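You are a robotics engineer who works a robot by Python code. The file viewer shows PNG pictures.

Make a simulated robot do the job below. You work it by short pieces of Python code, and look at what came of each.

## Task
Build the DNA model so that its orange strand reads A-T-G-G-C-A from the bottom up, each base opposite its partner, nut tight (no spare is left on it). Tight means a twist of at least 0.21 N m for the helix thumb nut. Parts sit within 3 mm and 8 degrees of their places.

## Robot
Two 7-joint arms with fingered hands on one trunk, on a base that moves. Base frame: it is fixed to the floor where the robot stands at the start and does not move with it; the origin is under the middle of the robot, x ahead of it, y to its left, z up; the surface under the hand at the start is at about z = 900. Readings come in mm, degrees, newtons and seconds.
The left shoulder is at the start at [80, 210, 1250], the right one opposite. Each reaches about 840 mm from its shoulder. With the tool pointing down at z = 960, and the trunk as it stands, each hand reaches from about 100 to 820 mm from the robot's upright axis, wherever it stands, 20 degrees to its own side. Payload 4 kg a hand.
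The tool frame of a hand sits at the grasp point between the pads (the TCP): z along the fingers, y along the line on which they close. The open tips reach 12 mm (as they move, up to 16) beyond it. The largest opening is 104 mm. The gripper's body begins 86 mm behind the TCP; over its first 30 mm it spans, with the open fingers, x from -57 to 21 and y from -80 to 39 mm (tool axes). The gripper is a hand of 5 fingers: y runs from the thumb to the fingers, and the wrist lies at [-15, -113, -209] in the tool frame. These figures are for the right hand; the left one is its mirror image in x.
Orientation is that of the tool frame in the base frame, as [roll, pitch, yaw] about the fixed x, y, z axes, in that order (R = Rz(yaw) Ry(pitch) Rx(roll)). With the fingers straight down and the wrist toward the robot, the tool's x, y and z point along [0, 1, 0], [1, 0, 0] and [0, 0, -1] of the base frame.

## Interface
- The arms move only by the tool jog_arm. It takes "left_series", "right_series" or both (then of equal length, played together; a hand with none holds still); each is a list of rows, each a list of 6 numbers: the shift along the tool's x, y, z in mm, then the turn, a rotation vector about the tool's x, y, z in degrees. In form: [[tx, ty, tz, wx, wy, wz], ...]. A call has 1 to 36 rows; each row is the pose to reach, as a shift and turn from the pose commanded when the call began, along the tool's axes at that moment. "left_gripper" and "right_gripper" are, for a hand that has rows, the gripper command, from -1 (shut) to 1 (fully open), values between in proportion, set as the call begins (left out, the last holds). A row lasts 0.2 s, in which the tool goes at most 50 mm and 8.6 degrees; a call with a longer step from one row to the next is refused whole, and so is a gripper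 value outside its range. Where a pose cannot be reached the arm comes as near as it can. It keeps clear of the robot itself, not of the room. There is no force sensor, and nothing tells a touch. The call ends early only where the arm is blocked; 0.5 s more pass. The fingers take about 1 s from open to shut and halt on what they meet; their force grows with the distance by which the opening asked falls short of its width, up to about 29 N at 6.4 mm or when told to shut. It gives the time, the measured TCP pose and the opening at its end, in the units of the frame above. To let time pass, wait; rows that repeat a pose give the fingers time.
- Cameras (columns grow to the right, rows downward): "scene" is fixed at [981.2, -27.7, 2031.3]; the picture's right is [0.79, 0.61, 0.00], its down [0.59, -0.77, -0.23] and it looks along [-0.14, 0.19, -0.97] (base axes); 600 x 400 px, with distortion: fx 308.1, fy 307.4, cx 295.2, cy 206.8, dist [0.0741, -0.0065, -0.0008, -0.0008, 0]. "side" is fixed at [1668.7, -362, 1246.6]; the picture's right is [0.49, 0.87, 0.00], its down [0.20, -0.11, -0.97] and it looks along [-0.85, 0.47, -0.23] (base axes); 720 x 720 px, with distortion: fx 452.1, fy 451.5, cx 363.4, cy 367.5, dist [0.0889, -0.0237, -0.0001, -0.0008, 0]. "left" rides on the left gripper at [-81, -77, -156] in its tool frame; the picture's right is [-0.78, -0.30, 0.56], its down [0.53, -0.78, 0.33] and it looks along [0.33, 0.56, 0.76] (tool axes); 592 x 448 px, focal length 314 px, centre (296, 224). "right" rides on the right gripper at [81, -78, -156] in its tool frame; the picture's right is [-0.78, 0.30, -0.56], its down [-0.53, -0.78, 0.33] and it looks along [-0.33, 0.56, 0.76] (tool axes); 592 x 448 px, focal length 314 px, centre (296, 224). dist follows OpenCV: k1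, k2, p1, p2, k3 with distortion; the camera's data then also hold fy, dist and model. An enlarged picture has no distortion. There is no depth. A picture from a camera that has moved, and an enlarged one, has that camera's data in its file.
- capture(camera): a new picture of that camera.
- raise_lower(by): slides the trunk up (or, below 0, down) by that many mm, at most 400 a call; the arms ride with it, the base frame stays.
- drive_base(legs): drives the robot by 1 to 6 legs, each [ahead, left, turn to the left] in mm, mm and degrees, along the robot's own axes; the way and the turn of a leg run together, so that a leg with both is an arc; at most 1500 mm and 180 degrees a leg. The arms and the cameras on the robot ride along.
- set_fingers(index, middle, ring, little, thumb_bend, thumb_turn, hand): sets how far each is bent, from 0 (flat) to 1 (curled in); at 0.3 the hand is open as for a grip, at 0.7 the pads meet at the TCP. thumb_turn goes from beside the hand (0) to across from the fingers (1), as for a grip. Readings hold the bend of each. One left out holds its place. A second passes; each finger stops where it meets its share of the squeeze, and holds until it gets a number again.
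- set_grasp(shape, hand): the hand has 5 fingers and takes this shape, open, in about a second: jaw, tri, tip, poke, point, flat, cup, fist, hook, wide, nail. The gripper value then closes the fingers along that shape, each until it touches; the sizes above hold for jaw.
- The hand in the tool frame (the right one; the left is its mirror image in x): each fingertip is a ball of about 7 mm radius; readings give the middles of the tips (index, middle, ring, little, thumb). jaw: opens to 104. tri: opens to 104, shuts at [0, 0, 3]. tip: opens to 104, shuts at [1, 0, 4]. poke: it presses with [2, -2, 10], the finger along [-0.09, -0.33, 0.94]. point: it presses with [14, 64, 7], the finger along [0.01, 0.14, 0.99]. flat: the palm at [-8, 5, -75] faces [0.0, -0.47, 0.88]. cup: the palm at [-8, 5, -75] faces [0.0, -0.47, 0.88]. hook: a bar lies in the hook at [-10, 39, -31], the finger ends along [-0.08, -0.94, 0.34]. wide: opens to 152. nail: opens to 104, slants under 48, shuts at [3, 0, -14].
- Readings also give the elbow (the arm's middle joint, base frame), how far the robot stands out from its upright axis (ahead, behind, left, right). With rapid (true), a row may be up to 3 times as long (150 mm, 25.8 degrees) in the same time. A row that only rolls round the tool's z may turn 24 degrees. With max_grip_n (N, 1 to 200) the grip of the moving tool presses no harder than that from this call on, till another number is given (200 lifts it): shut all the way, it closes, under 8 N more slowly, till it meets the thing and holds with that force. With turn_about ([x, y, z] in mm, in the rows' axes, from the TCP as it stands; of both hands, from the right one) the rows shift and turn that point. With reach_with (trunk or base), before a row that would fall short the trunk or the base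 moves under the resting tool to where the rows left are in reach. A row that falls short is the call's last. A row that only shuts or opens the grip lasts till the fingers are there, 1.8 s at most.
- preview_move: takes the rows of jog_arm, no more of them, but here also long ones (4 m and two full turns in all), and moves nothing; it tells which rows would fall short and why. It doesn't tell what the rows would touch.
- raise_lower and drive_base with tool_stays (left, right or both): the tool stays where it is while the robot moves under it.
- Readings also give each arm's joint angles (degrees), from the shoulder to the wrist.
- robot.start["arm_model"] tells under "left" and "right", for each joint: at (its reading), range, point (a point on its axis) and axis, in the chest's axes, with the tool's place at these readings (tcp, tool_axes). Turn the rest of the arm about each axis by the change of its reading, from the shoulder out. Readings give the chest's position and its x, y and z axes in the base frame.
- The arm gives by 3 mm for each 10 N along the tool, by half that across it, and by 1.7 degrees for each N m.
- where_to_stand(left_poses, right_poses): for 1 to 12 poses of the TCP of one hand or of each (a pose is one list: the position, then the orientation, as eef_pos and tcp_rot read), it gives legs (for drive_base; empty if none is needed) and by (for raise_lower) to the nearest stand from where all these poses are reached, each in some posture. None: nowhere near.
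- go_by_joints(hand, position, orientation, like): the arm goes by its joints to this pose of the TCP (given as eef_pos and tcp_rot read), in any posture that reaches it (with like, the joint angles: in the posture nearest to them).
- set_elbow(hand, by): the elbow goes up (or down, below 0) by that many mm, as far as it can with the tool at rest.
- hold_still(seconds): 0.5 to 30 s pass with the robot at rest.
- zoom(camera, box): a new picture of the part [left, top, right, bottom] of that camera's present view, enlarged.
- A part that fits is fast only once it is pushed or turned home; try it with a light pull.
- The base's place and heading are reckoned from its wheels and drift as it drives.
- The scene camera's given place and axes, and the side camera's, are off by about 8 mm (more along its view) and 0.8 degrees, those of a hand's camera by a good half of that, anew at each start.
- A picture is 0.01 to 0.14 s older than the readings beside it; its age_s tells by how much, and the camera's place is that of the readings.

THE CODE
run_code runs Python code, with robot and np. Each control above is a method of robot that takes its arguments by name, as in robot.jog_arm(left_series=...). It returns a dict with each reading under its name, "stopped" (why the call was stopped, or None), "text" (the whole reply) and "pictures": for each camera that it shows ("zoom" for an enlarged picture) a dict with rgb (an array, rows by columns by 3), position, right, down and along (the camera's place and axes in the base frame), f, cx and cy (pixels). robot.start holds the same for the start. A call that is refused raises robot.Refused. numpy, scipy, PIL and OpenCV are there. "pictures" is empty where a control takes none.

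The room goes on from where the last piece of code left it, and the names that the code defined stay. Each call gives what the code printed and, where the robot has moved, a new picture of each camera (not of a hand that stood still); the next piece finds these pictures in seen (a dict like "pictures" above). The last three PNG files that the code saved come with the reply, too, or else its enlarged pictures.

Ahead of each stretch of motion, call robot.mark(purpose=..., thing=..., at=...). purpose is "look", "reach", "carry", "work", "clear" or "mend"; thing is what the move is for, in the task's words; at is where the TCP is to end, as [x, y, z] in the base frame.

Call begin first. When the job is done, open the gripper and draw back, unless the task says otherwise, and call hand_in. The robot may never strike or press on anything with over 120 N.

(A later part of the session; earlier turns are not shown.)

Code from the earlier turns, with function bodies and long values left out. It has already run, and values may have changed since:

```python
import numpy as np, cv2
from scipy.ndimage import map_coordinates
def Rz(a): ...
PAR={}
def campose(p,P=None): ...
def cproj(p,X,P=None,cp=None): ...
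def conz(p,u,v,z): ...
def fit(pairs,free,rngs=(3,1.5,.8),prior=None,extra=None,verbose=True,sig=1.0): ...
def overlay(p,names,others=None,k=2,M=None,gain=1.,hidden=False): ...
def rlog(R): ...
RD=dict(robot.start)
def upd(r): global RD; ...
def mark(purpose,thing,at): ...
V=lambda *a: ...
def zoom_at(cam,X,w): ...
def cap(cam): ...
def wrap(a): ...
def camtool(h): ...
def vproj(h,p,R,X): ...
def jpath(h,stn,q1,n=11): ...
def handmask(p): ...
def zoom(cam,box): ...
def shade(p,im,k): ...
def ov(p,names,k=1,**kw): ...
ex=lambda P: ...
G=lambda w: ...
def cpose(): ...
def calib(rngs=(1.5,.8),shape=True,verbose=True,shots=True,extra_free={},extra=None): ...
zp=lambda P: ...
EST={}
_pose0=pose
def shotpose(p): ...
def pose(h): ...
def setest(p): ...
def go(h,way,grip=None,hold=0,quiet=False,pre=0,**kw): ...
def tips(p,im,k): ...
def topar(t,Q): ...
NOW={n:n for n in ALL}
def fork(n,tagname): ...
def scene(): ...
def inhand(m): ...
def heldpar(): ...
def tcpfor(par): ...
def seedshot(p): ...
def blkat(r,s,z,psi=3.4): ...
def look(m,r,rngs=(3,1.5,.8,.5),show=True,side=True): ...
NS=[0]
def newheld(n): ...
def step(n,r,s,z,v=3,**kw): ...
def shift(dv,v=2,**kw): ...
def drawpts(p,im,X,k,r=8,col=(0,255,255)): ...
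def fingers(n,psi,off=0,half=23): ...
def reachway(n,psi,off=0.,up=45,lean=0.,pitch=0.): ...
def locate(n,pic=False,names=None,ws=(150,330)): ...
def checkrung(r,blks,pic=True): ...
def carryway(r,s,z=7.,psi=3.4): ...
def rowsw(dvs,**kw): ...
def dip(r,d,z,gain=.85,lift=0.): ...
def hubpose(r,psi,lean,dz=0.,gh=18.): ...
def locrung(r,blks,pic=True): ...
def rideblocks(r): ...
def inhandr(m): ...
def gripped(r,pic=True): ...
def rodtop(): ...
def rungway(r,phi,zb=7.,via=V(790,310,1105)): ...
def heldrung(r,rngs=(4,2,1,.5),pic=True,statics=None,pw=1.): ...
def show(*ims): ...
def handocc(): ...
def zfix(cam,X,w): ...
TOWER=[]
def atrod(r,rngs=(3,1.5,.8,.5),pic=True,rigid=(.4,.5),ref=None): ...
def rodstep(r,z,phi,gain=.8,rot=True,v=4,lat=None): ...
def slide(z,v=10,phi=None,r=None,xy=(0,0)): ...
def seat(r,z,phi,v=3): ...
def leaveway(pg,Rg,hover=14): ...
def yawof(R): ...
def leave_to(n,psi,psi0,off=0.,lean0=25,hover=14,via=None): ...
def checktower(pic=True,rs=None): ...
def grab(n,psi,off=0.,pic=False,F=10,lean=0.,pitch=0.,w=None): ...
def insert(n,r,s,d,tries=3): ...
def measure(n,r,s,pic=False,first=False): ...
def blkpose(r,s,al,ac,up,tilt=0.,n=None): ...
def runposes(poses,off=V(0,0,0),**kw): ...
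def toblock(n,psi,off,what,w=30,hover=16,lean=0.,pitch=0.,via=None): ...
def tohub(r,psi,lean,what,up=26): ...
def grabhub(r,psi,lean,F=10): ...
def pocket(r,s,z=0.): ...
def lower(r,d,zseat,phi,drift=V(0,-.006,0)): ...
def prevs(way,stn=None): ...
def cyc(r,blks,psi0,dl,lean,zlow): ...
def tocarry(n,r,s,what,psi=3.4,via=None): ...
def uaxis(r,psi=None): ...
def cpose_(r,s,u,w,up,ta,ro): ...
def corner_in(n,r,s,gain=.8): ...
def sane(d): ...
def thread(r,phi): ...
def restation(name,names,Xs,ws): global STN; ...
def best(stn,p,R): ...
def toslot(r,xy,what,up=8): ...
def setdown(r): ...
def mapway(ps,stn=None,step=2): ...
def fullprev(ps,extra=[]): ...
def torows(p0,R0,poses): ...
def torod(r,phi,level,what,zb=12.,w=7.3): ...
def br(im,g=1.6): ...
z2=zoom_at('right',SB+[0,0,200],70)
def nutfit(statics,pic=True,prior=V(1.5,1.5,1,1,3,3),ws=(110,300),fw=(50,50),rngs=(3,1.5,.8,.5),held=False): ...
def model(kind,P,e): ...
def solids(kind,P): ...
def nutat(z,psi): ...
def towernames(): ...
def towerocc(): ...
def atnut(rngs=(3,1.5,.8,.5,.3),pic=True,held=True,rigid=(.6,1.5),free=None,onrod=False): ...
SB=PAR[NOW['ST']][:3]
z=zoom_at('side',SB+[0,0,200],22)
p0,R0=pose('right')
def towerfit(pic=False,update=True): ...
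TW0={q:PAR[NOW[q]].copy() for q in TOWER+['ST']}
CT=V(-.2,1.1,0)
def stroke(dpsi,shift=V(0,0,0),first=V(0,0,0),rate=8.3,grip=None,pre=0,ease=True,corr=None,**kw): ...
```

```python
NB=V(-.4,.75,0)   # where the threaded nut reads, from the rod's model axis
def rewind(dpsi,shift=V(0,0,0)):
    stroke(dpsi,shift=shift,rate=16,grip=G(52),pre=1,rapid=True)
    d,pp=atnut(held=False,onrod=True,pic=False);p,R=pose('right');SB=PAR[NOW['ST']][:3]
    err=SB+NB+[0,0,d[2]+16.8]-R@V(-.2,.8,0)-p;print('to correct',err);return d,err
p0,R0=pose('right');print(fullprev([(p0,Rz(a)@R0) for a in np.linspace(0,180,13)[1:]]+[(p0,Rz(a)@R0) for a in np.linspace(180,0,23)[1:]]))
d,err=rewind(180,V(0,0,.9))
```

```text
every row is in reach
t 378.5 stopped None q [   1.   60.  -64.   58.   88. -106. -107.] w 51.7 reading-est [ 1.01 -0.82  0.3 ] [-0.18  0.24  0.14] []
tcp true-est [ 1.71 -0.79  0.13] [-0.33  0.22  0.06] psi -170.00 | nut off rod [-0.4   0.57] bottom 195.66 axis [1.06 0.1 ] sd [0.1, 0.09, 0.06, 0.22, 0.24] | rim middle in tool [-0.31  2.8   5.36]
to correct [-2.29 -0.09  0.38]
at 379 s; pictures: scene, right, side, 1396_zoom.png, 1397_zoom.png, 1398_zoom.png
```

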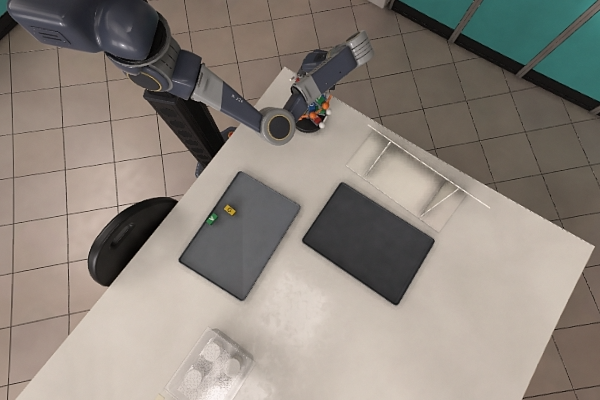

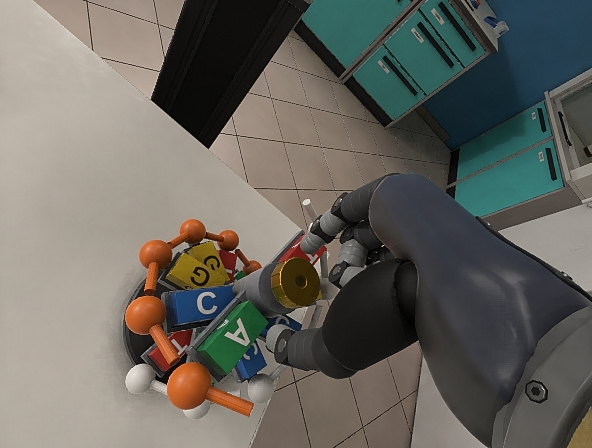

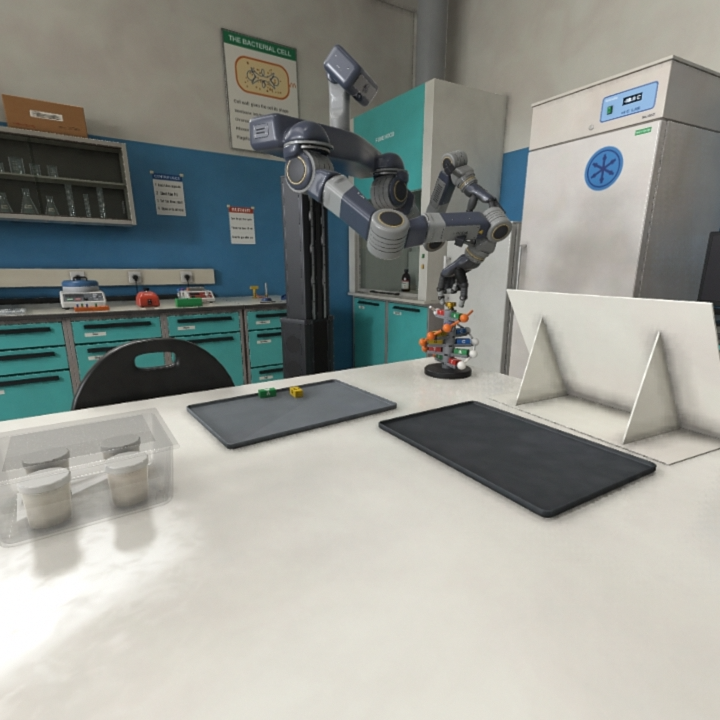

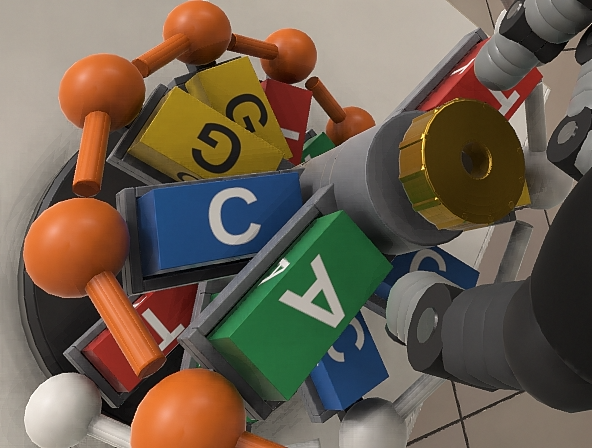

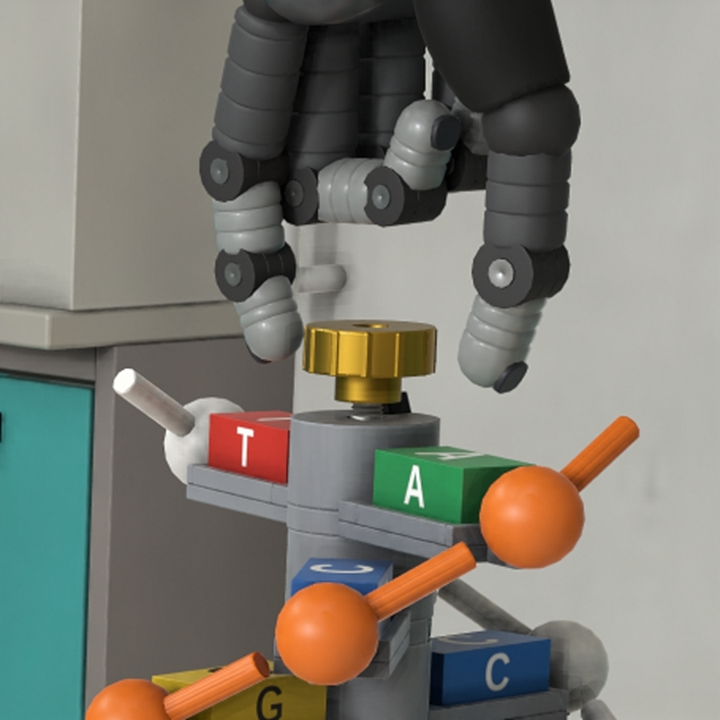

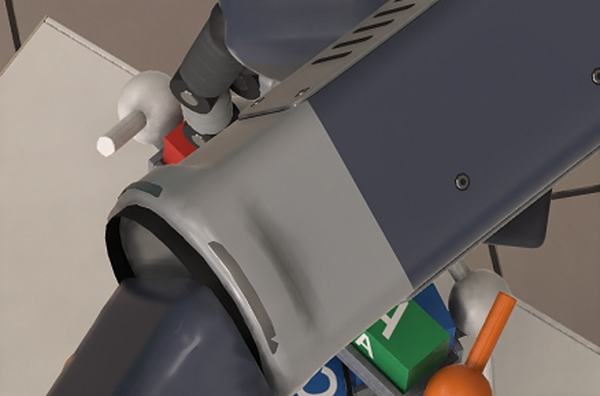

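```python
def closeon(dv,F=9):
    p0,R0=pose('right');r=upd(robot.jog_arm(right_series=torows(p0,R0,[(p0+dv,R0)]*3),right_gripper=-1,max_grip_n=F));EST.update(p=p0+dv,R=R0,t=RD['t']);print('t',RD['t'],'w',RD['right_width'],RD['right_fingertips'][0],RD['right_fingertips'][4])
closeon(err*V(.6,.6,1))
if RD['right_width']<29:
    stroke(-180,shift=V(.7,-.4,1.2));towerfit();d,pp=atnut(held=False,onrod=True);print(RD['right_fingertips'][0],RD['right_fingertips'][4])
```

```text
t 380.3 w 26.1 [1.4, 19.9, 4.2] [0.1, -20.0, 2.0]
t 385.3 stopped None q [  -7.   28.  -58.  101.  -16. -108.   75.] w 26.5 reading-est [0.81 0.92 0.99] [0.34 0.07 0.18] []
stand [-0.18  0.13] top [-0.07  0.13] yaw [ 0.07 -0.05  0.2  -0.   -0.   -0.07] z [ 31.36  57.54  84.65 111.5  138.63 165.35]
tcp true-est [-0.99  0.9  -1.19] [ 0.26 -0.09  0.1 ] psi 10.10 | nut off rod [-0.35  0.7 ] bottom 194.96 axis [-0.52  0.04] sd [0.11, 0.09, 0.05, 0.25, 0.27] | rim middle in tool [-0.7  0.5  6.4]
[1.1, 19.7, 5.2] [-0.6, -20.6, 2.1]
at 385 s; pictures: scene, right, side, v535.png
```

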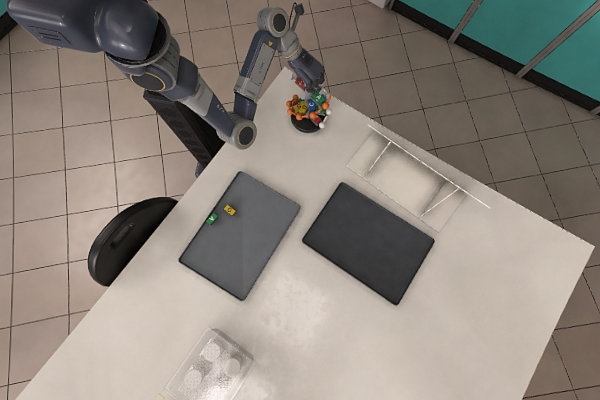

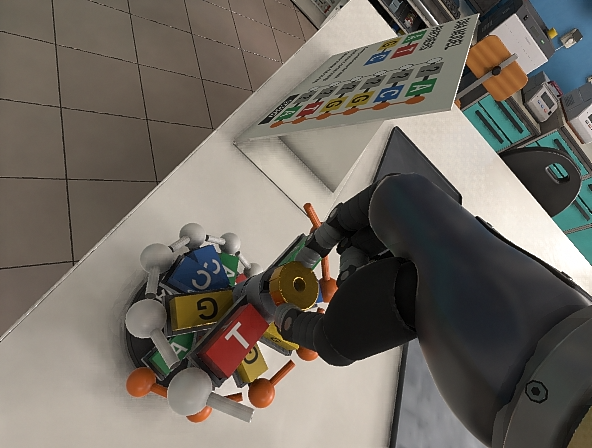

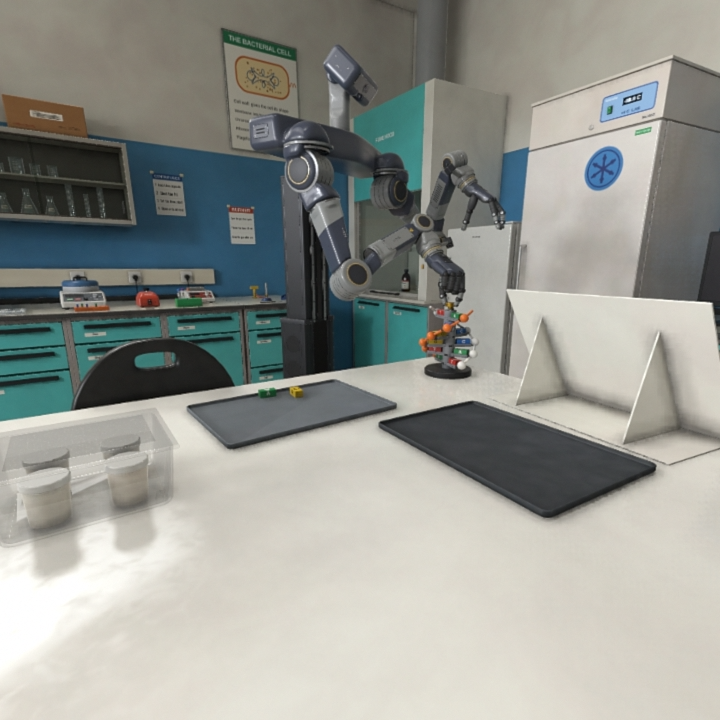

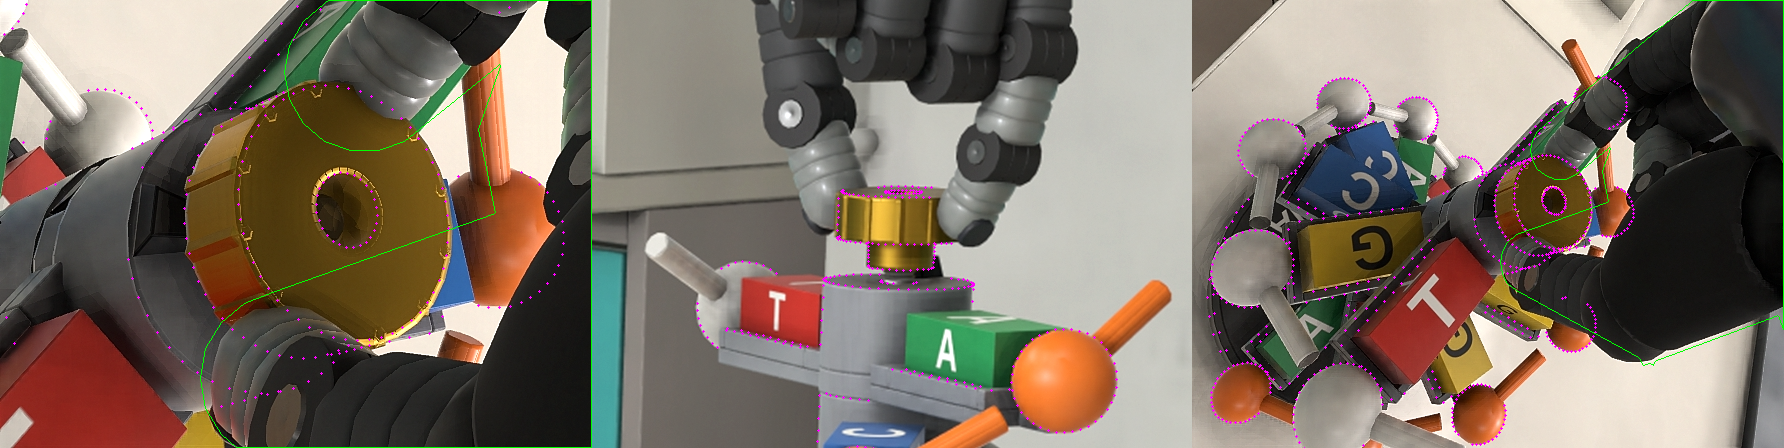

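```python
ZLOG=[196.1,195.6,194.96]
def cycle(back,dpsi=180,pic=False):
    d,err=rewind(180,back)
    if np.abs(err).max()>4.5: print('off');return None
    c=err*V(.6,.6,1);closeon(c)
    if RD['right_width']>29: print('wide');return None
    stroke(-dpsi,shift=V(.7,-.4,-.4)*dpsi/180);towerfit();d,pp=atnut(held=False,onrod=True,pic=pic);ZLOG.append(round(d[2],2));print(ZLOG);return d
d=cycle(V(-.7,.4,-1.85))
if d is not None and .4<ZLOG[-2]-ZLOG[-1]<.9: d=cycle(V(-.7,.4,-.25),pic=True)
```

```text
t 389.6 stopped None q [   1.   60.  -66.   58.   89. -106. -107.] w 51.2 reading-est [-0.03 -0.87  1.03] [0.45 0.25 0.18] []
tcp true-est [ 0.55 -1.21  0.72] [0.14 0.09 0.04] psi -169.86 | nut off rod [-0.41  0.5 ] bottom 194.99 axis [0.61 0.11] sd [0.09, 0.08, 0.05, 0.21, 0.23] | rim middle in tool [-0.29  1.03  5.25]
to correct [-0.46  0.25  0.46]
t 391.7 w 23.7 [0.9, 19.1, 4.0] [0.0, -20.5, 2.6]
t 396.8 stopped None q [  -7.   28.  -59.  100.  -15. -109.   76.] w 23.0 reading-est [ 2.03  1.38 -0.24] [ 0.03 -0.4  -0.06] []
stand [-0.19  0.12] top [-0.09  0.12] yaw [ 0.07 -0.06  0.2  -0.01 -0.02 -0.06] z [ 31.39  57.54  84.65 111.49 138.63 165.33]
tcp true-est [-0.13  0.43 -0.12] [-0.16 -0.38 -0.32] psi 9.83 | nut off rod [-0.34  0.69] bottom 194.35 axis [-0.63 -0.02] sd [0.11, 0.09, 0.05, 0.25, 0.28] | rim middle in tool [-0.03  0.43  5.82]
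[196.1, 195.6, 194.96, np.float64(194.35)]
t 400.9 stopped None q [   2.   61.  -67.   58.   91. -105. -108.] w 52.7 reading-est [ 0.43 -0.03  1.73] [0.15 0.39 0.46] []
tcp true-est [ 0.73 -1.2   0.79] [0.   0.42 0.41] psi -169.76 | nut off rod [-0.45  0.58] bottom 194.27 axis [ 0.5  -0.05] sd [0.09, 0.08, 0.05, 0.21, 0.22] | rim middle in tool [-0.99  1.17  6.48]
to correct [-0.78  0.88 -0.75]
t 401.9 w 31.6 [-0.5, 21.2, 4.6] [0.6, -24.0, 3.6]
wide
at 402 s; pictures: scene, right, side, 1446_zoom.png, 1447_zoom.png, 1448_zoom.png
```

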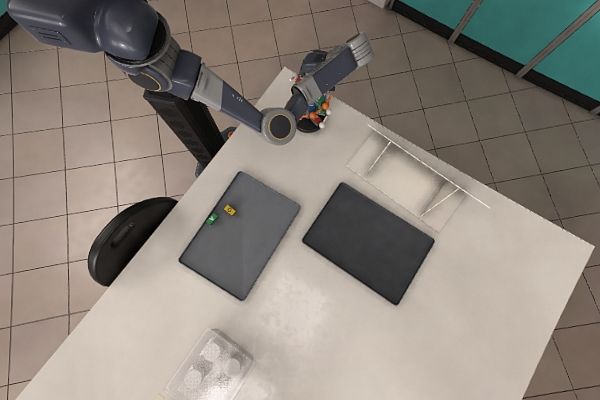

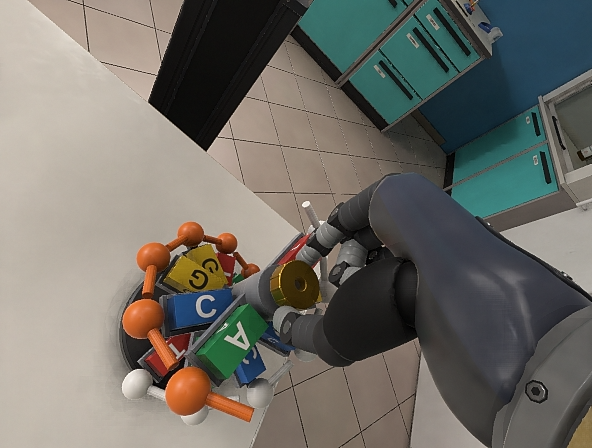

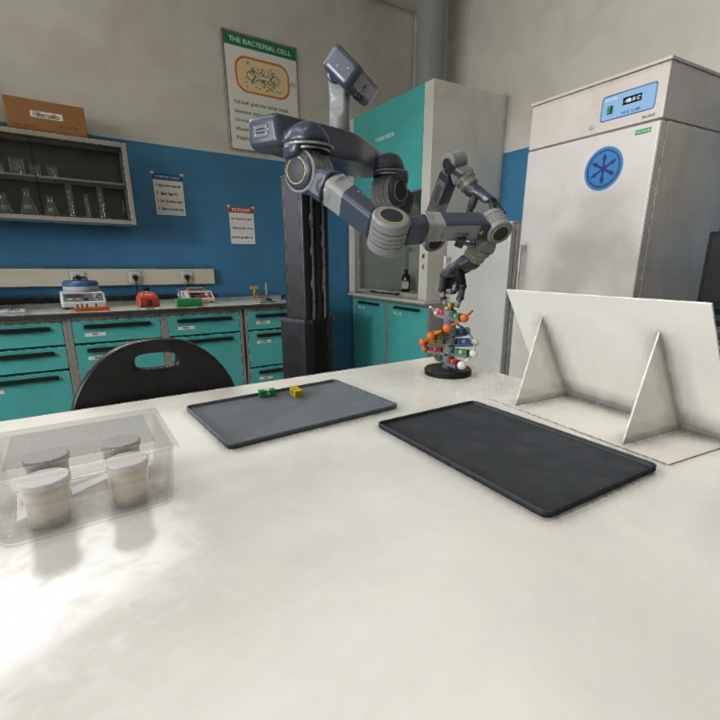

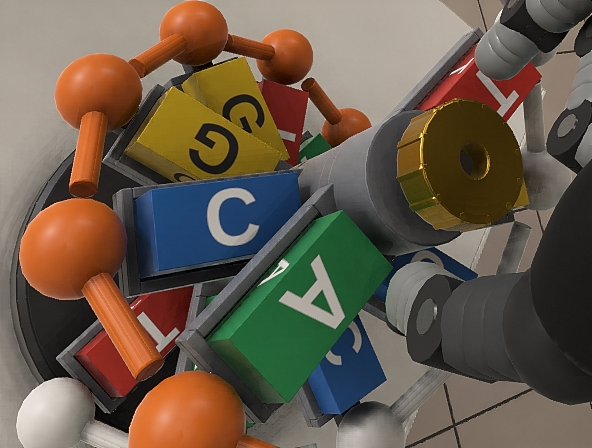

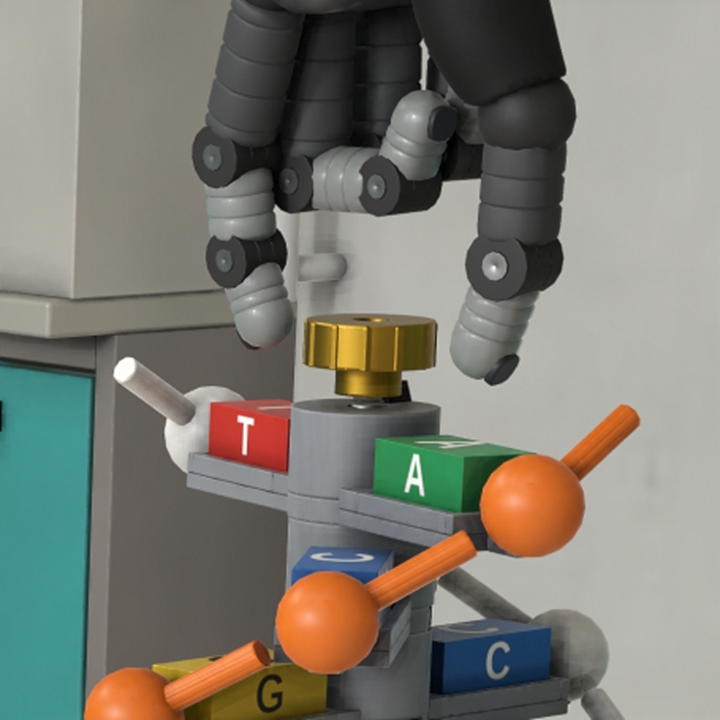

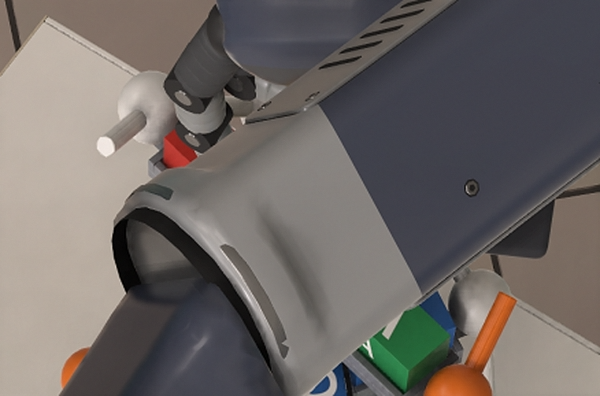

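```python
r=robot.capture(camera='side');print({k:r[k] for k in r if k in('t','right_width','right_fingertips')})
r=upd(robot.hold_still(seconds=.5)) if 'right_width' not in r else r
print(r['t'],r['right_width'],r['right_fingertips'][0],r['right_fingertips'][4])
```

```text
{}
402.5 26.9 [0.0, 19.4, 4.0] [0.7, -20.0, 3.1]
at 403 s; pictures: scene, side
```

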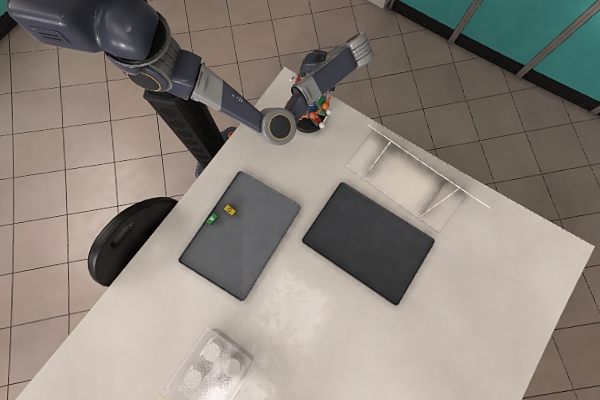

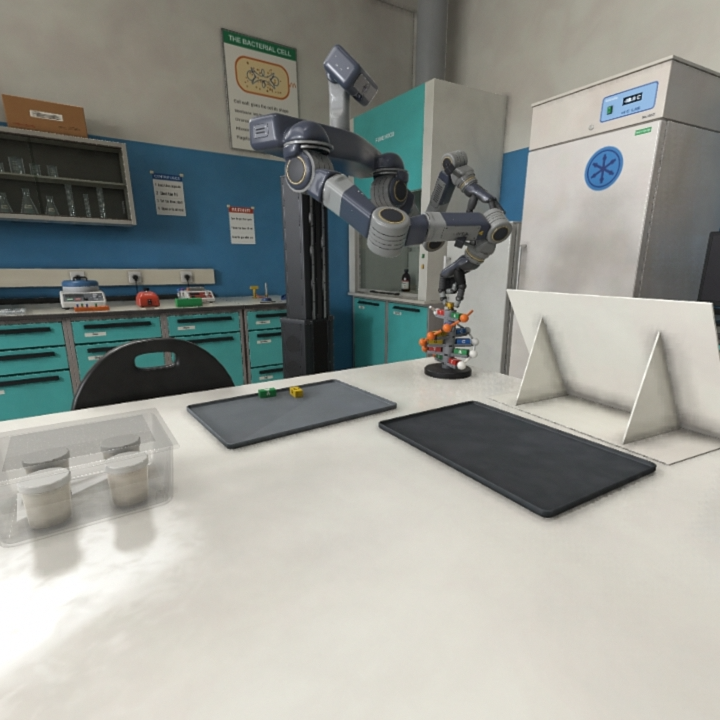

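```python
EST['t']=RD['t']
def closeon(dv,F=9):
    p0,R0=pose('right');r=upd(robot.jog_arm(right_series=torows(p0,R0,[(p0+dv,R0)]*4),right_gripper=-1,max_grip_n=F));EST.update(p=p0+dv,R=R0,t=RD['t']);print('t',RD['t'],'w',RD['right_width'])
def cycle(back,dpsi=180,pic=False):
    d,err=rewind(180,back)
    if np.abs(err).max()>4.5: print('off');return None
    c=err*V(.6,.6,.8);closeon(c if np.abs(c).max()>.6 else V(0,0,0))
    if RD['right_width']>32.5: print('wide');return None
    stroke(-dpsi,shift=V(.7,-.4,-.4)*dpsi/180);towerfit();d,pp=atnut(held=False,onrod=True,pic=pic);ZLOG.append(round(float(d[2]),2));print(ZLOG);return d
stroke(-180,shift=V(.7,-.4,-.4));towerfit();d,pp=atnut(held=False,onrod=True,pic=False);ZLOG.append(round(float(d[2]),2));print(ZLOG)
for i in range(2):
    if d is not None and .4<ZLOG[-2]-ZLOG[-1]<.9: d=cycle(V(-.9,.6,-.3),pic=i==1)
```

```text
t 407.5 stopped None q [  -7.   28.  -60.  100.  -16. -109.   77.] w 26.3 reading-est [ 1.3  -0.35 -0.21] [ 0.24  0.1  -0.55] []
stand [-0.19  0.11] top [-0.09  0.1 ] yaw [ 0.07 -0.06  0.2  -0.01 -0.03 -0.06] z [ 31.41  57.54  84.64 111.51 138.63 165.34]
tcp true-est [-0.89  1.1  -0.1 ] [ 0.1  -0.07 -0.32] psi 9.92 | nut off rod [-0.33  0.69] bottom 193.61 axis [-0.52 -0.02] sd [0.11, 0.09, 0.05, 0.26, 0.28] | rim middle in tool [-0.56  0.95  5.87]
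[196.1, 195.6, 194.96, np.float64(194.35), 193.61]
t 411.6 stopped None q [   2.   61.  -68.   57.   92. -104. -108.] w 52.4 reading-est [ 0.26 -0.13  1.4 ] [0.   0.15 0.47] []
tcp true-est [ 0.61 -1.44  0.12] [-0.14  0.05  0.32] psi -169.77 | nut off rod [-0.43  0.53] bottom 193.65 axis [0.54 0.05] sd [0.1, 0.09, 0.05, 0.22, 0.23] | rim middle in tool [-0.44  0.31  5.62]
to correct [0.15 0.5  0.06]
t 413.7 w 24.0
t 418.8 stopped None q [  -7.   28.  -60.  100.  -16. -108.   76.] w 22.6 reading-est [0.78 0.5  1.38] [ 0.25 -0.03 -0.15] []
stand [-0.2   0.11] top [-0.11  0.1 ] yaw [ 0.08 -0.06  0.17 -0.01 -0.03 -0.06] z [ 31.44  57.54  84.65 111.5  138.63 165.34]
tcp true-est [-0.86  1.17  0.04] [ 0.    0.02 -0.23] psi 10.01 | nut off rod [-0.38  0.69] bottom 193.00 axis [-0.56  0.03] sd [0.11, 0.1, 0.05, 0.27, 0.29] | rim middle in tool [-0.56  1.33  5.95]
[196.1, 195.6, 194.96, np.float64(194.35), 193.61, 193.0]
t 423.1 stopped None q [   2.   62.  -69.   57.   92. -104. -108.] w 52.9 reading-est [-0.2   0.04  1.03] [0.3  0.36 0.38] []
tcp true-est [ 0.29 -0.48  0.24] [0.   0.13 0.26] psi -169.73 | nut off rod [-0.43  0.72] bottom 193.02 axis [ 0.58 -0.35] sd [0.1, 0.09, 0.05, 0.23, 0.23] | rim middle in tool [ 0.47 -0.33  5.8 ]
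to correct [ 0.91 -0.39 -0.14]
t 425.5 w 23.5
t 430.5 stopped None q [  -6.   28.  -60.  100.  -16. -108.   77.] w 23.0 reading-est [ 1.84  0.02 -0.71] [ 0.41 -0.2  -0.28] []
stand [-0.22  0.11] top [-0.12  0.11] yaw [ 0.07 -0.07  0.23 -0.02 -0.04 -0.07] z [ 31.44  57.55  84.7  111.51 138.63 165.34]
tcp true-est [ 0.74  0.56 -0.49] [ 0.19 -0.21 -0.31] psi 9.95 | nut off rod [-0.3   0.73] bottom 192.37 axis [-0.57 -0.08] sd [0.11, 0.1, 0.06, 0.27, 0.28] | rim middle in tool [-0.67  0.51  5.59]
[196.1, 195.6, 194.96, np.float64(194.35), 193.61, 193.0, 192.37]
at 430 s; pictures: scene, right, side, v596.png
```

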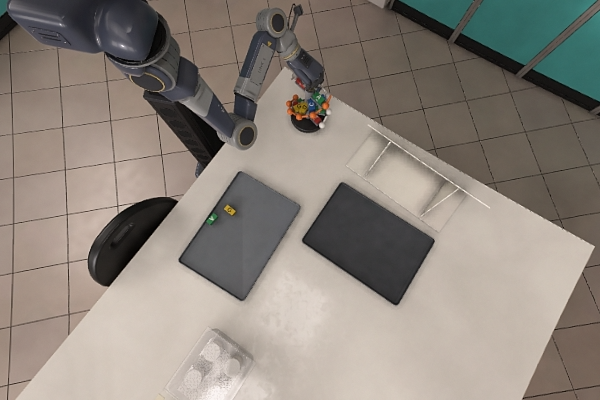

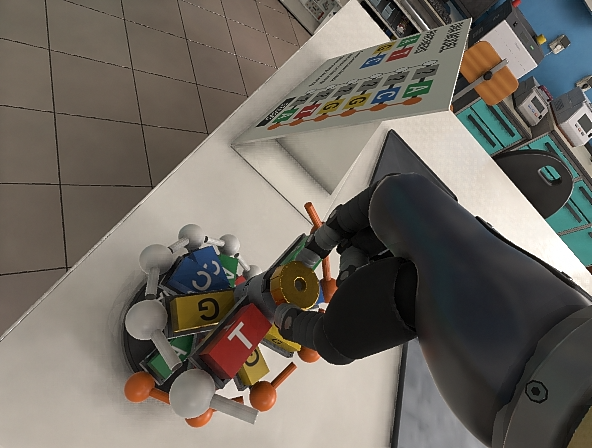

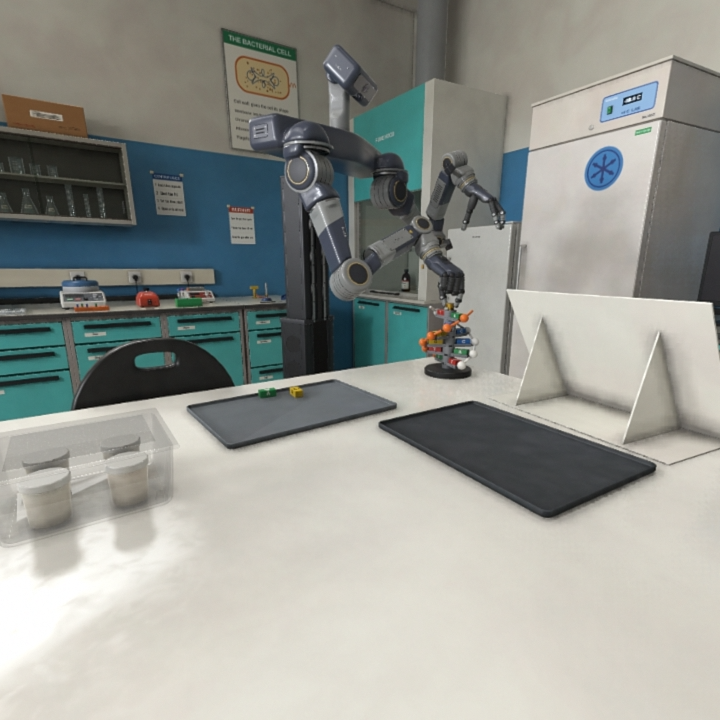

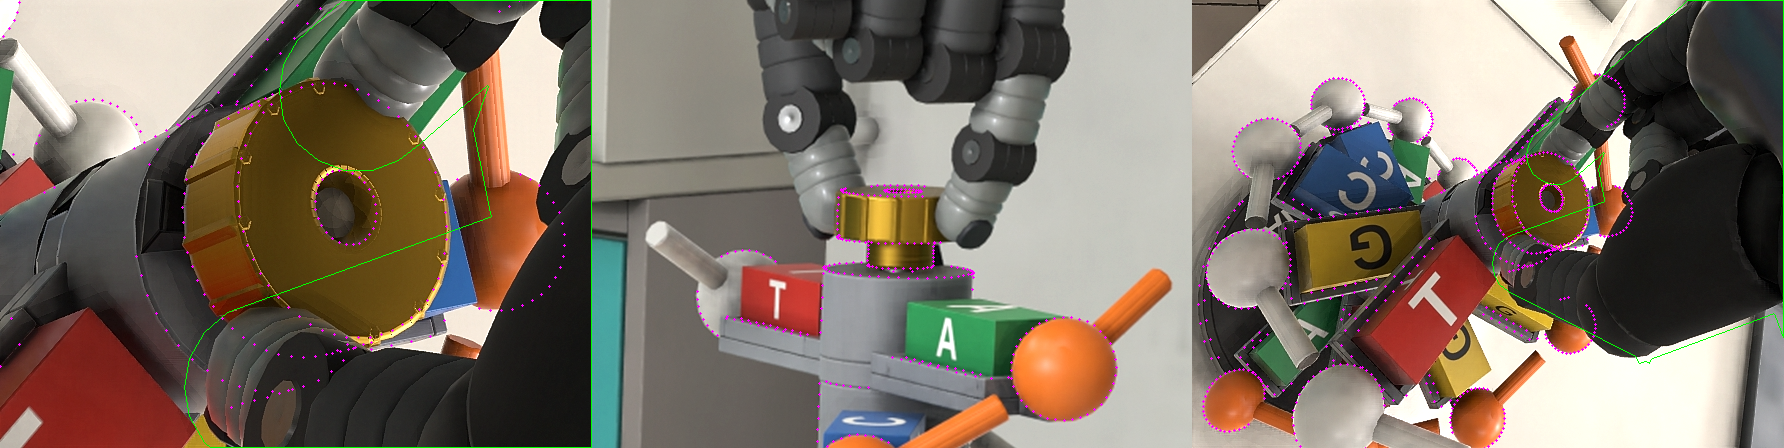

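```python
cap('side');z=zoom_at('side',SB+[0,0,195],20);im=br(z['rgb'],1.4);h=im.shape[0]
c=cproj(z,SB+[0,0,193])[0].astype(int);crop=im[c[1]-110:c[1]+70,c[0]-130:c[0]+130]
show(cv2.resize(crop,None,fx=4,fy=4,interpolation=cv2.INTER_CUBIC));print(z['f'],np.linalg.norm(campose(z)[0]-SB-[0,0,193]))
o=campose(z)[0];u=(o-SB)*V(1,1,0);u/=np.linalg.norm(u)
for zz in (191.35,192.37): print(zz,(cproj(z,SB+NB+u*7.85+[0,0,zz])[0]-[c[0]-130,c[1]-110]+.5)*4)
```

```text
7366.6 1360.0553976945466
191.35 [529.71 499.95]
192.37 [530.71 477.11]
at 430 s; pictures: v597.png
```

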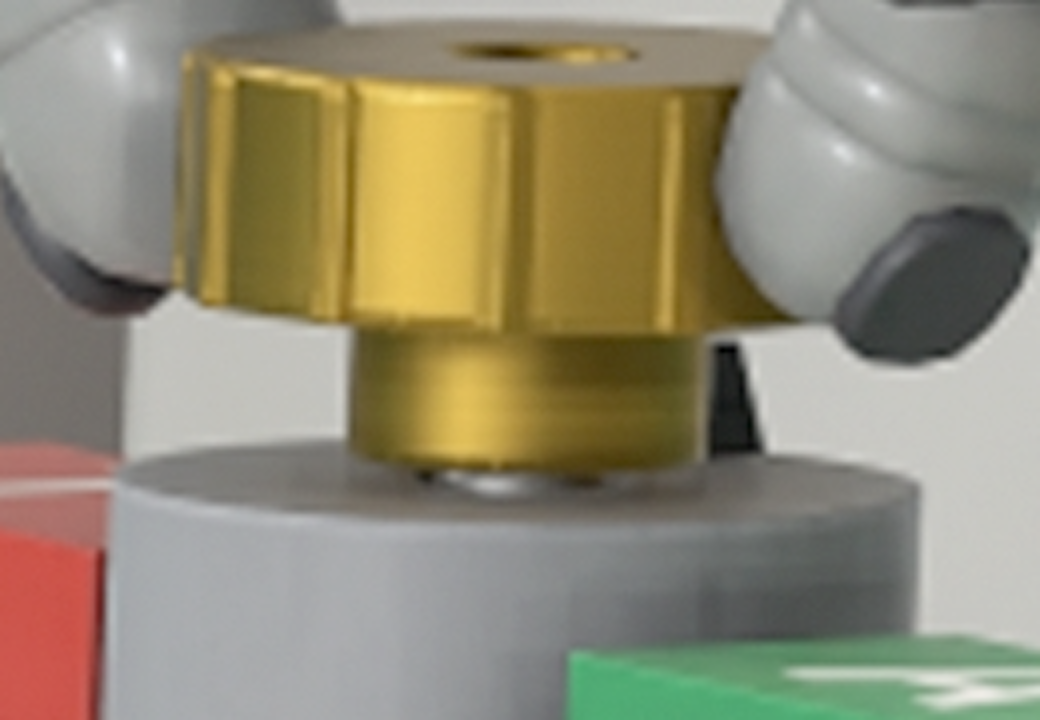

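```python
def ribphase(pic=False):
    m=NOW['N'];t=PAR[m][:3];out=[];ims=[]
    for cam,w in (('right',100),('side',30)):
        p=zoom_at(cam,t+[0,0,12],w);p['mask']=None
        if cam=='right': seedshot(p)
        o=campose(p)[0];a0=np.degrees(np.arctan2(o[1]-t[1],o[0]-t[0]));A=np.arange(-70,70.1,.5)+a0;Zs=np.linspace(8.5,16,12)
        X=t+np.stack([15.1*np.cos(np.radians(A))[None]+0*Zs[:,None],15.1*np.sin(np.radians(A))[None]+0*Zs[:,None],Zs[:,None]+0*A[None]],-1)
        uv=cproj(p,X.reshape(-1,3)).reshape(len(Zs),len(A),2);I=np.stack([map_coordinates(p['rgb'][...,c].astype(float),[uv[...,1],uv[...,0]],order=1) for c in range(3)],-1)
        gold=((I[...,0]>I[...,2]*1.5+8).mean(0)>.9);gold=np.convolve(~gold,np.ones(9),'same')==0
        L=np.log(I.sum(-1).mean(0)+30);g=np.abs(np.gradient(L));g=np.sqrt(np.convolve(g,np.ones(5)/5,'same'));wt=gold*np.cos(np.radians(A-a0))**2
        if wt.sum()<20: out.append(np.nan);continue
        g=g-(g*wt).sum()/wt.sum();s=(g*wt*np.exp(1j*np.radians(A)*12)).sum();out.append(round(float(np.degrees(np.angle(s))/12%30),1))
        im=cv2.resize(I.astype(np.uint8),(len(A)*3,90))
        for k in range(-24,25):
            x=(out[-1]+30*k-A[0])*6
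            if 0<x<im.shape[1]: cv2.line(im,(int(x),0),(int(x),20),(255,0,255),2)
        ims.append(im)
    if pic: show(br(np.concatenate(ims,0),1.3))
    psi=yawof(pose('right')[1]);print('rib angle (hand, side)',out,'in hand %.1f'%((out[0]-psi)%30));return out
ribphase(True)
```

```text
rib angle (hand, side) [16.5, 14.1] in hand 6.5
at 430 s; pictures: v598.png
```

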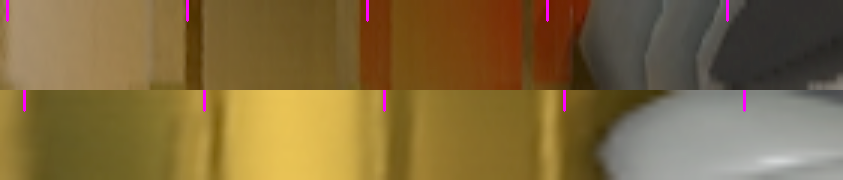

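```python
d,err=rewind(180,V(-.7,.5,-.3));ribphase()
c=err*V(.6,.6,.8);closeon(c if np.abs(c).max()>.6 else V(0,0,0),F=8)
def part(dpsi,pic=False,dz=None):
    stroke(-dpsi,shift=V(.7,-.4,-.4)*dpsi/180 if dz is None else V(0,0,dz));towerfit();d,pp=atnut(held=False,onrod=True,pic=pic);ZLOG.append(round(float(d[2]),2));ribphase();print(ZLOG[-4:])
    return abs(PAR[NOW['R2']][3]-TW0['R2'][3])<1.5 and abs(PAR[NOW['R1']][3]-TW0['R1'][3])<1.5
ok=part(90)
if ok and ZLOG[-2]-ZLOG[-1]>.15: ok=part(90,pic=True)
```

```text
t 434.6 stopped None q [   1.   62.  -70.   56.   94. -104. -108.] w 52.2 reading-est [-0.72  0.88  0.59] [-0.27  0.29  0.23] []
tcp true-est [-0.1  -0.11  0.66] [-0.38  0.18  0.2 ] psi -169.87 | nut off rod [-0.33  0.85] bottom 192.48 axis [ 1.08 -0.65] sd [0.1, 0.08, 0.06, 0.23, 0.23] | rim middle in tool [0.78 0.15 5.84]
to correct [ 0.26 -0.92 -0.15]
rib angle (hand, side) [13.0, 12.8] in hand 2.9
t 437.0 w 27.2
t 439.8 stopped None q [ 34.  34. -75. 102.  50. -71. -22.] w 26.6 reading-est [0.34 0.3  0.73] [ 0.55 -0.33 -0.37] []
stand [-0.21  0.11] top [-0.13  0.03] yaw [ 0.11 -0.11  0.08 -0.03 -0.04 -0.02] z [ 31.47  57.59  84.67 111.48 138.64 165.34]
tcp true-est [-0.65 -0.58  0.03] [ 0.34 -0.18 -0.34] psi 99.80 | nut off rod [-0.3   0.71] bottom 192.04 axis [-0.46 -0.92] sd [0.1, 0.11, 0.06, 0.31, 0.26] | rim middle in tool [-1.01  0.31  6.12]
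rib angle (hand, side) [17.3, 15.5] in hand 7.5
[193.61, 193.0, 192.37, 192.04]
t 442.4 stopped None q [  -6.   28.  -61.  100.  -16. -108.   77.] w 25.8 reading-est [ 0.45  0.26 -0.1 ] [0.19 0.15 0.47] []
stand [-0.22  0.13] top [-0.1   0.18] yaw [ 0.06 -0.07  0.22 -0.02 -0.06 -0.12] z [ 31.45  57.55  84.7  111.5  138.64 165.43]
tcp true-est [ 0.09  0.96 -0.3 ] [-0.07  0.13  0.43] psi 10.24 | nut off rod [-0.25  0.72] bottom 191.74 axis [-0.77  0.05] sd [0.11, 0.1, 0.06, 0.26, 0.29] | rim middle in tool [-1.14  1.03  5.95]
rib angle (hand, side) [18.5, 15.9] in hand 8.3
[193.0, 192.37, 192.04, 191.74]
at 442 s; pictures: scene, side, v628.png
```

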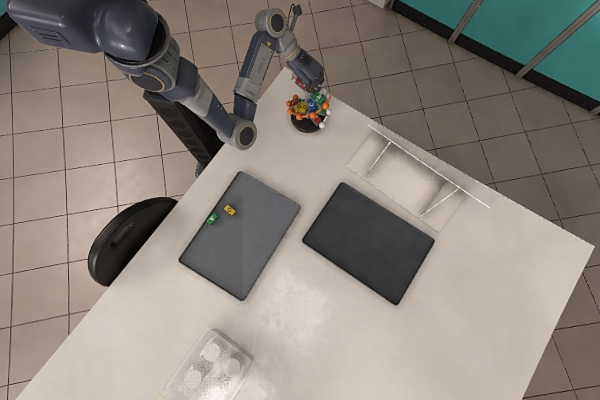

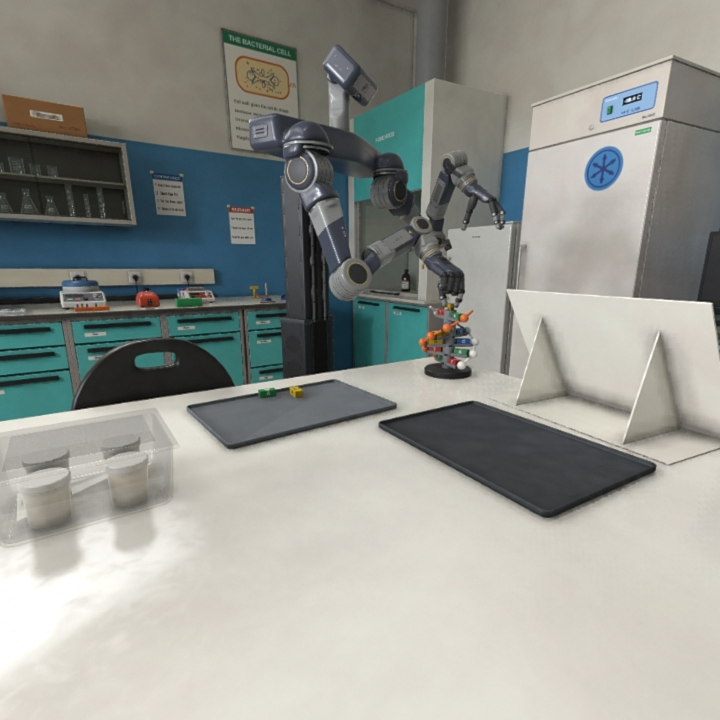

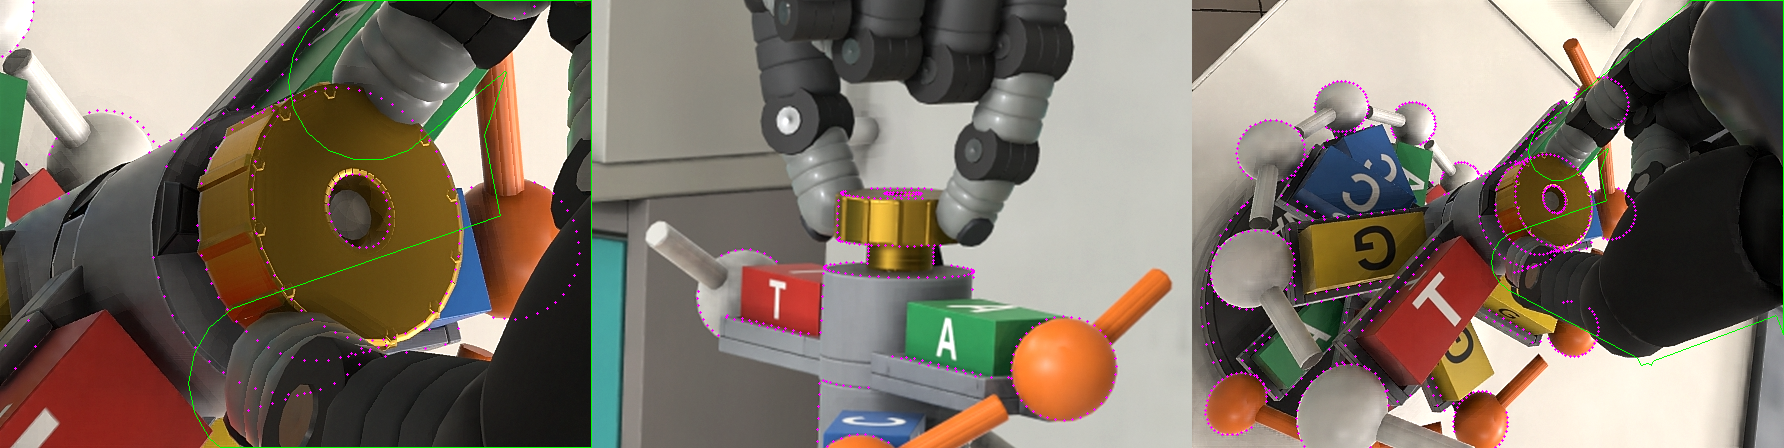

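```python
d,err=rewind(180,V(-.7,.3,-.5));r0=ribphase()
c=err*V(.6,.6,.8);closeon(c if np.abs(c).max()>.6 else V(0,0,0),F=8)
RIB=[]
def part(dpsi,pic=False,dz=None):
    stroke(-dpsi,shift=V(.7,-.4,-.4)*dpsi/180 if dz is None else V(0,0,dz));towerfit();d,pp=atnut(held=False,onrod=True,pic=pic);ZLOG.append(round(float(d[2]),2));rb=ribphase();RIB.append((round(yawof(pose('right')[1])%360,2),*rb));print(ZLOG[-4:],RIB[-3:])
    return abs(PAR[NOW['R2']][3]-TW0['R2'][3])<1.5 and abs(PAR[NOW['R1']][3]-TW0['R1'][3])<1.5
ok=part(60)
if ok: ok=part(40,pic=True)
```

```text
t 446.8 stopped None q [   1.   62.  -71.   56.   95. -103. -108.] w 51.7 reading-est [-0.57  0.69  1.1 ] [-0.07  0.01 -0.06] []
tcp true-est [-0.33 -0.69  0.82] [-0.13  0.04 -0.11] psi -169.88 | nut off rod [-0.4   0.86] bottom 191.85 axis [ 1.13 -0.5 ] sd [0.1, 0.09, 0.07, 0.24, 0.24] | rim middle in tool [ 0.51 -0.77  6.07]
to correct [ 1.13 -0.51 -0.44]
rib angle (hand, side) [15.9, 15.1] in hand 5.8
t 449.2 w 23.2
t 451.4 stopped None q [ 27.  46. -72.  88.  76. -76. -54.] w 23.4 reading-est [ 0.5   0.88 -0.04] [ 0.5  -0.04 -0.05] []
stand [-0.18  0.06] top [-0.15 -0.01] yaw [ 0.05 -0.1  -0.01 -0.05 -0.08 -0.04] z [ 31.23  57.57  84.63 111.52 138.62 165.33]
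tcp true-est [-0.07 -0.02 -0.18] [ 0.32 -0.06 -0.2 ] psi 129.94 | nut off rod [-0.46  0.59] bottom 191.62 axis [-0.03 -0.7 ] sd [0.11, 0.13, 0.09, 0.3, 0.33] | rim middle in tool [-0.39  0.14  5.69]
rib angle (hand, side) [17.5, 17.5] in hand 7.6
[192.37, 192.04, 191.74, 191.62] [(np.float64(129.94), 17.5, 17.5)]
t 453.2 stopped None q [ 36.  32. -78. 106.  40. -70. -10.] w 22.7 reading-est [ 1.67  2.02 -0.67] [ 0.15 -0.11  0.05] []
stand [-0.24  0.11] top [-0.11  0.05] yaw [ 0.09 -0.09  0.22 -0.04 -0.06 -0.04] z [ 31.22  57.55  84.71 111.48 138.63 165.43]
tcp true-est [ 1.12  0.21 -0.34] [-0.16 -0.16 -0.05] psi 89.90 | nut off rod [-0.23  0.53] bottom 191.49 axis [-0.58 -0.68] sd [0.09, 0.11, 0.06, 0.31, 0.25] | rim middle in tool [0.47 0.31 5.39]
rib angle (hand, side) [4.7, 3.4] in hand 4.8
[192.04, 191.74, 191.62, 191.49] [(np.float64(129.94), 17.5, 17.5), (np.float64(89.9), 4.7, 3.4)]
at 453 s; pictures: scene, right, side, v658.png
```

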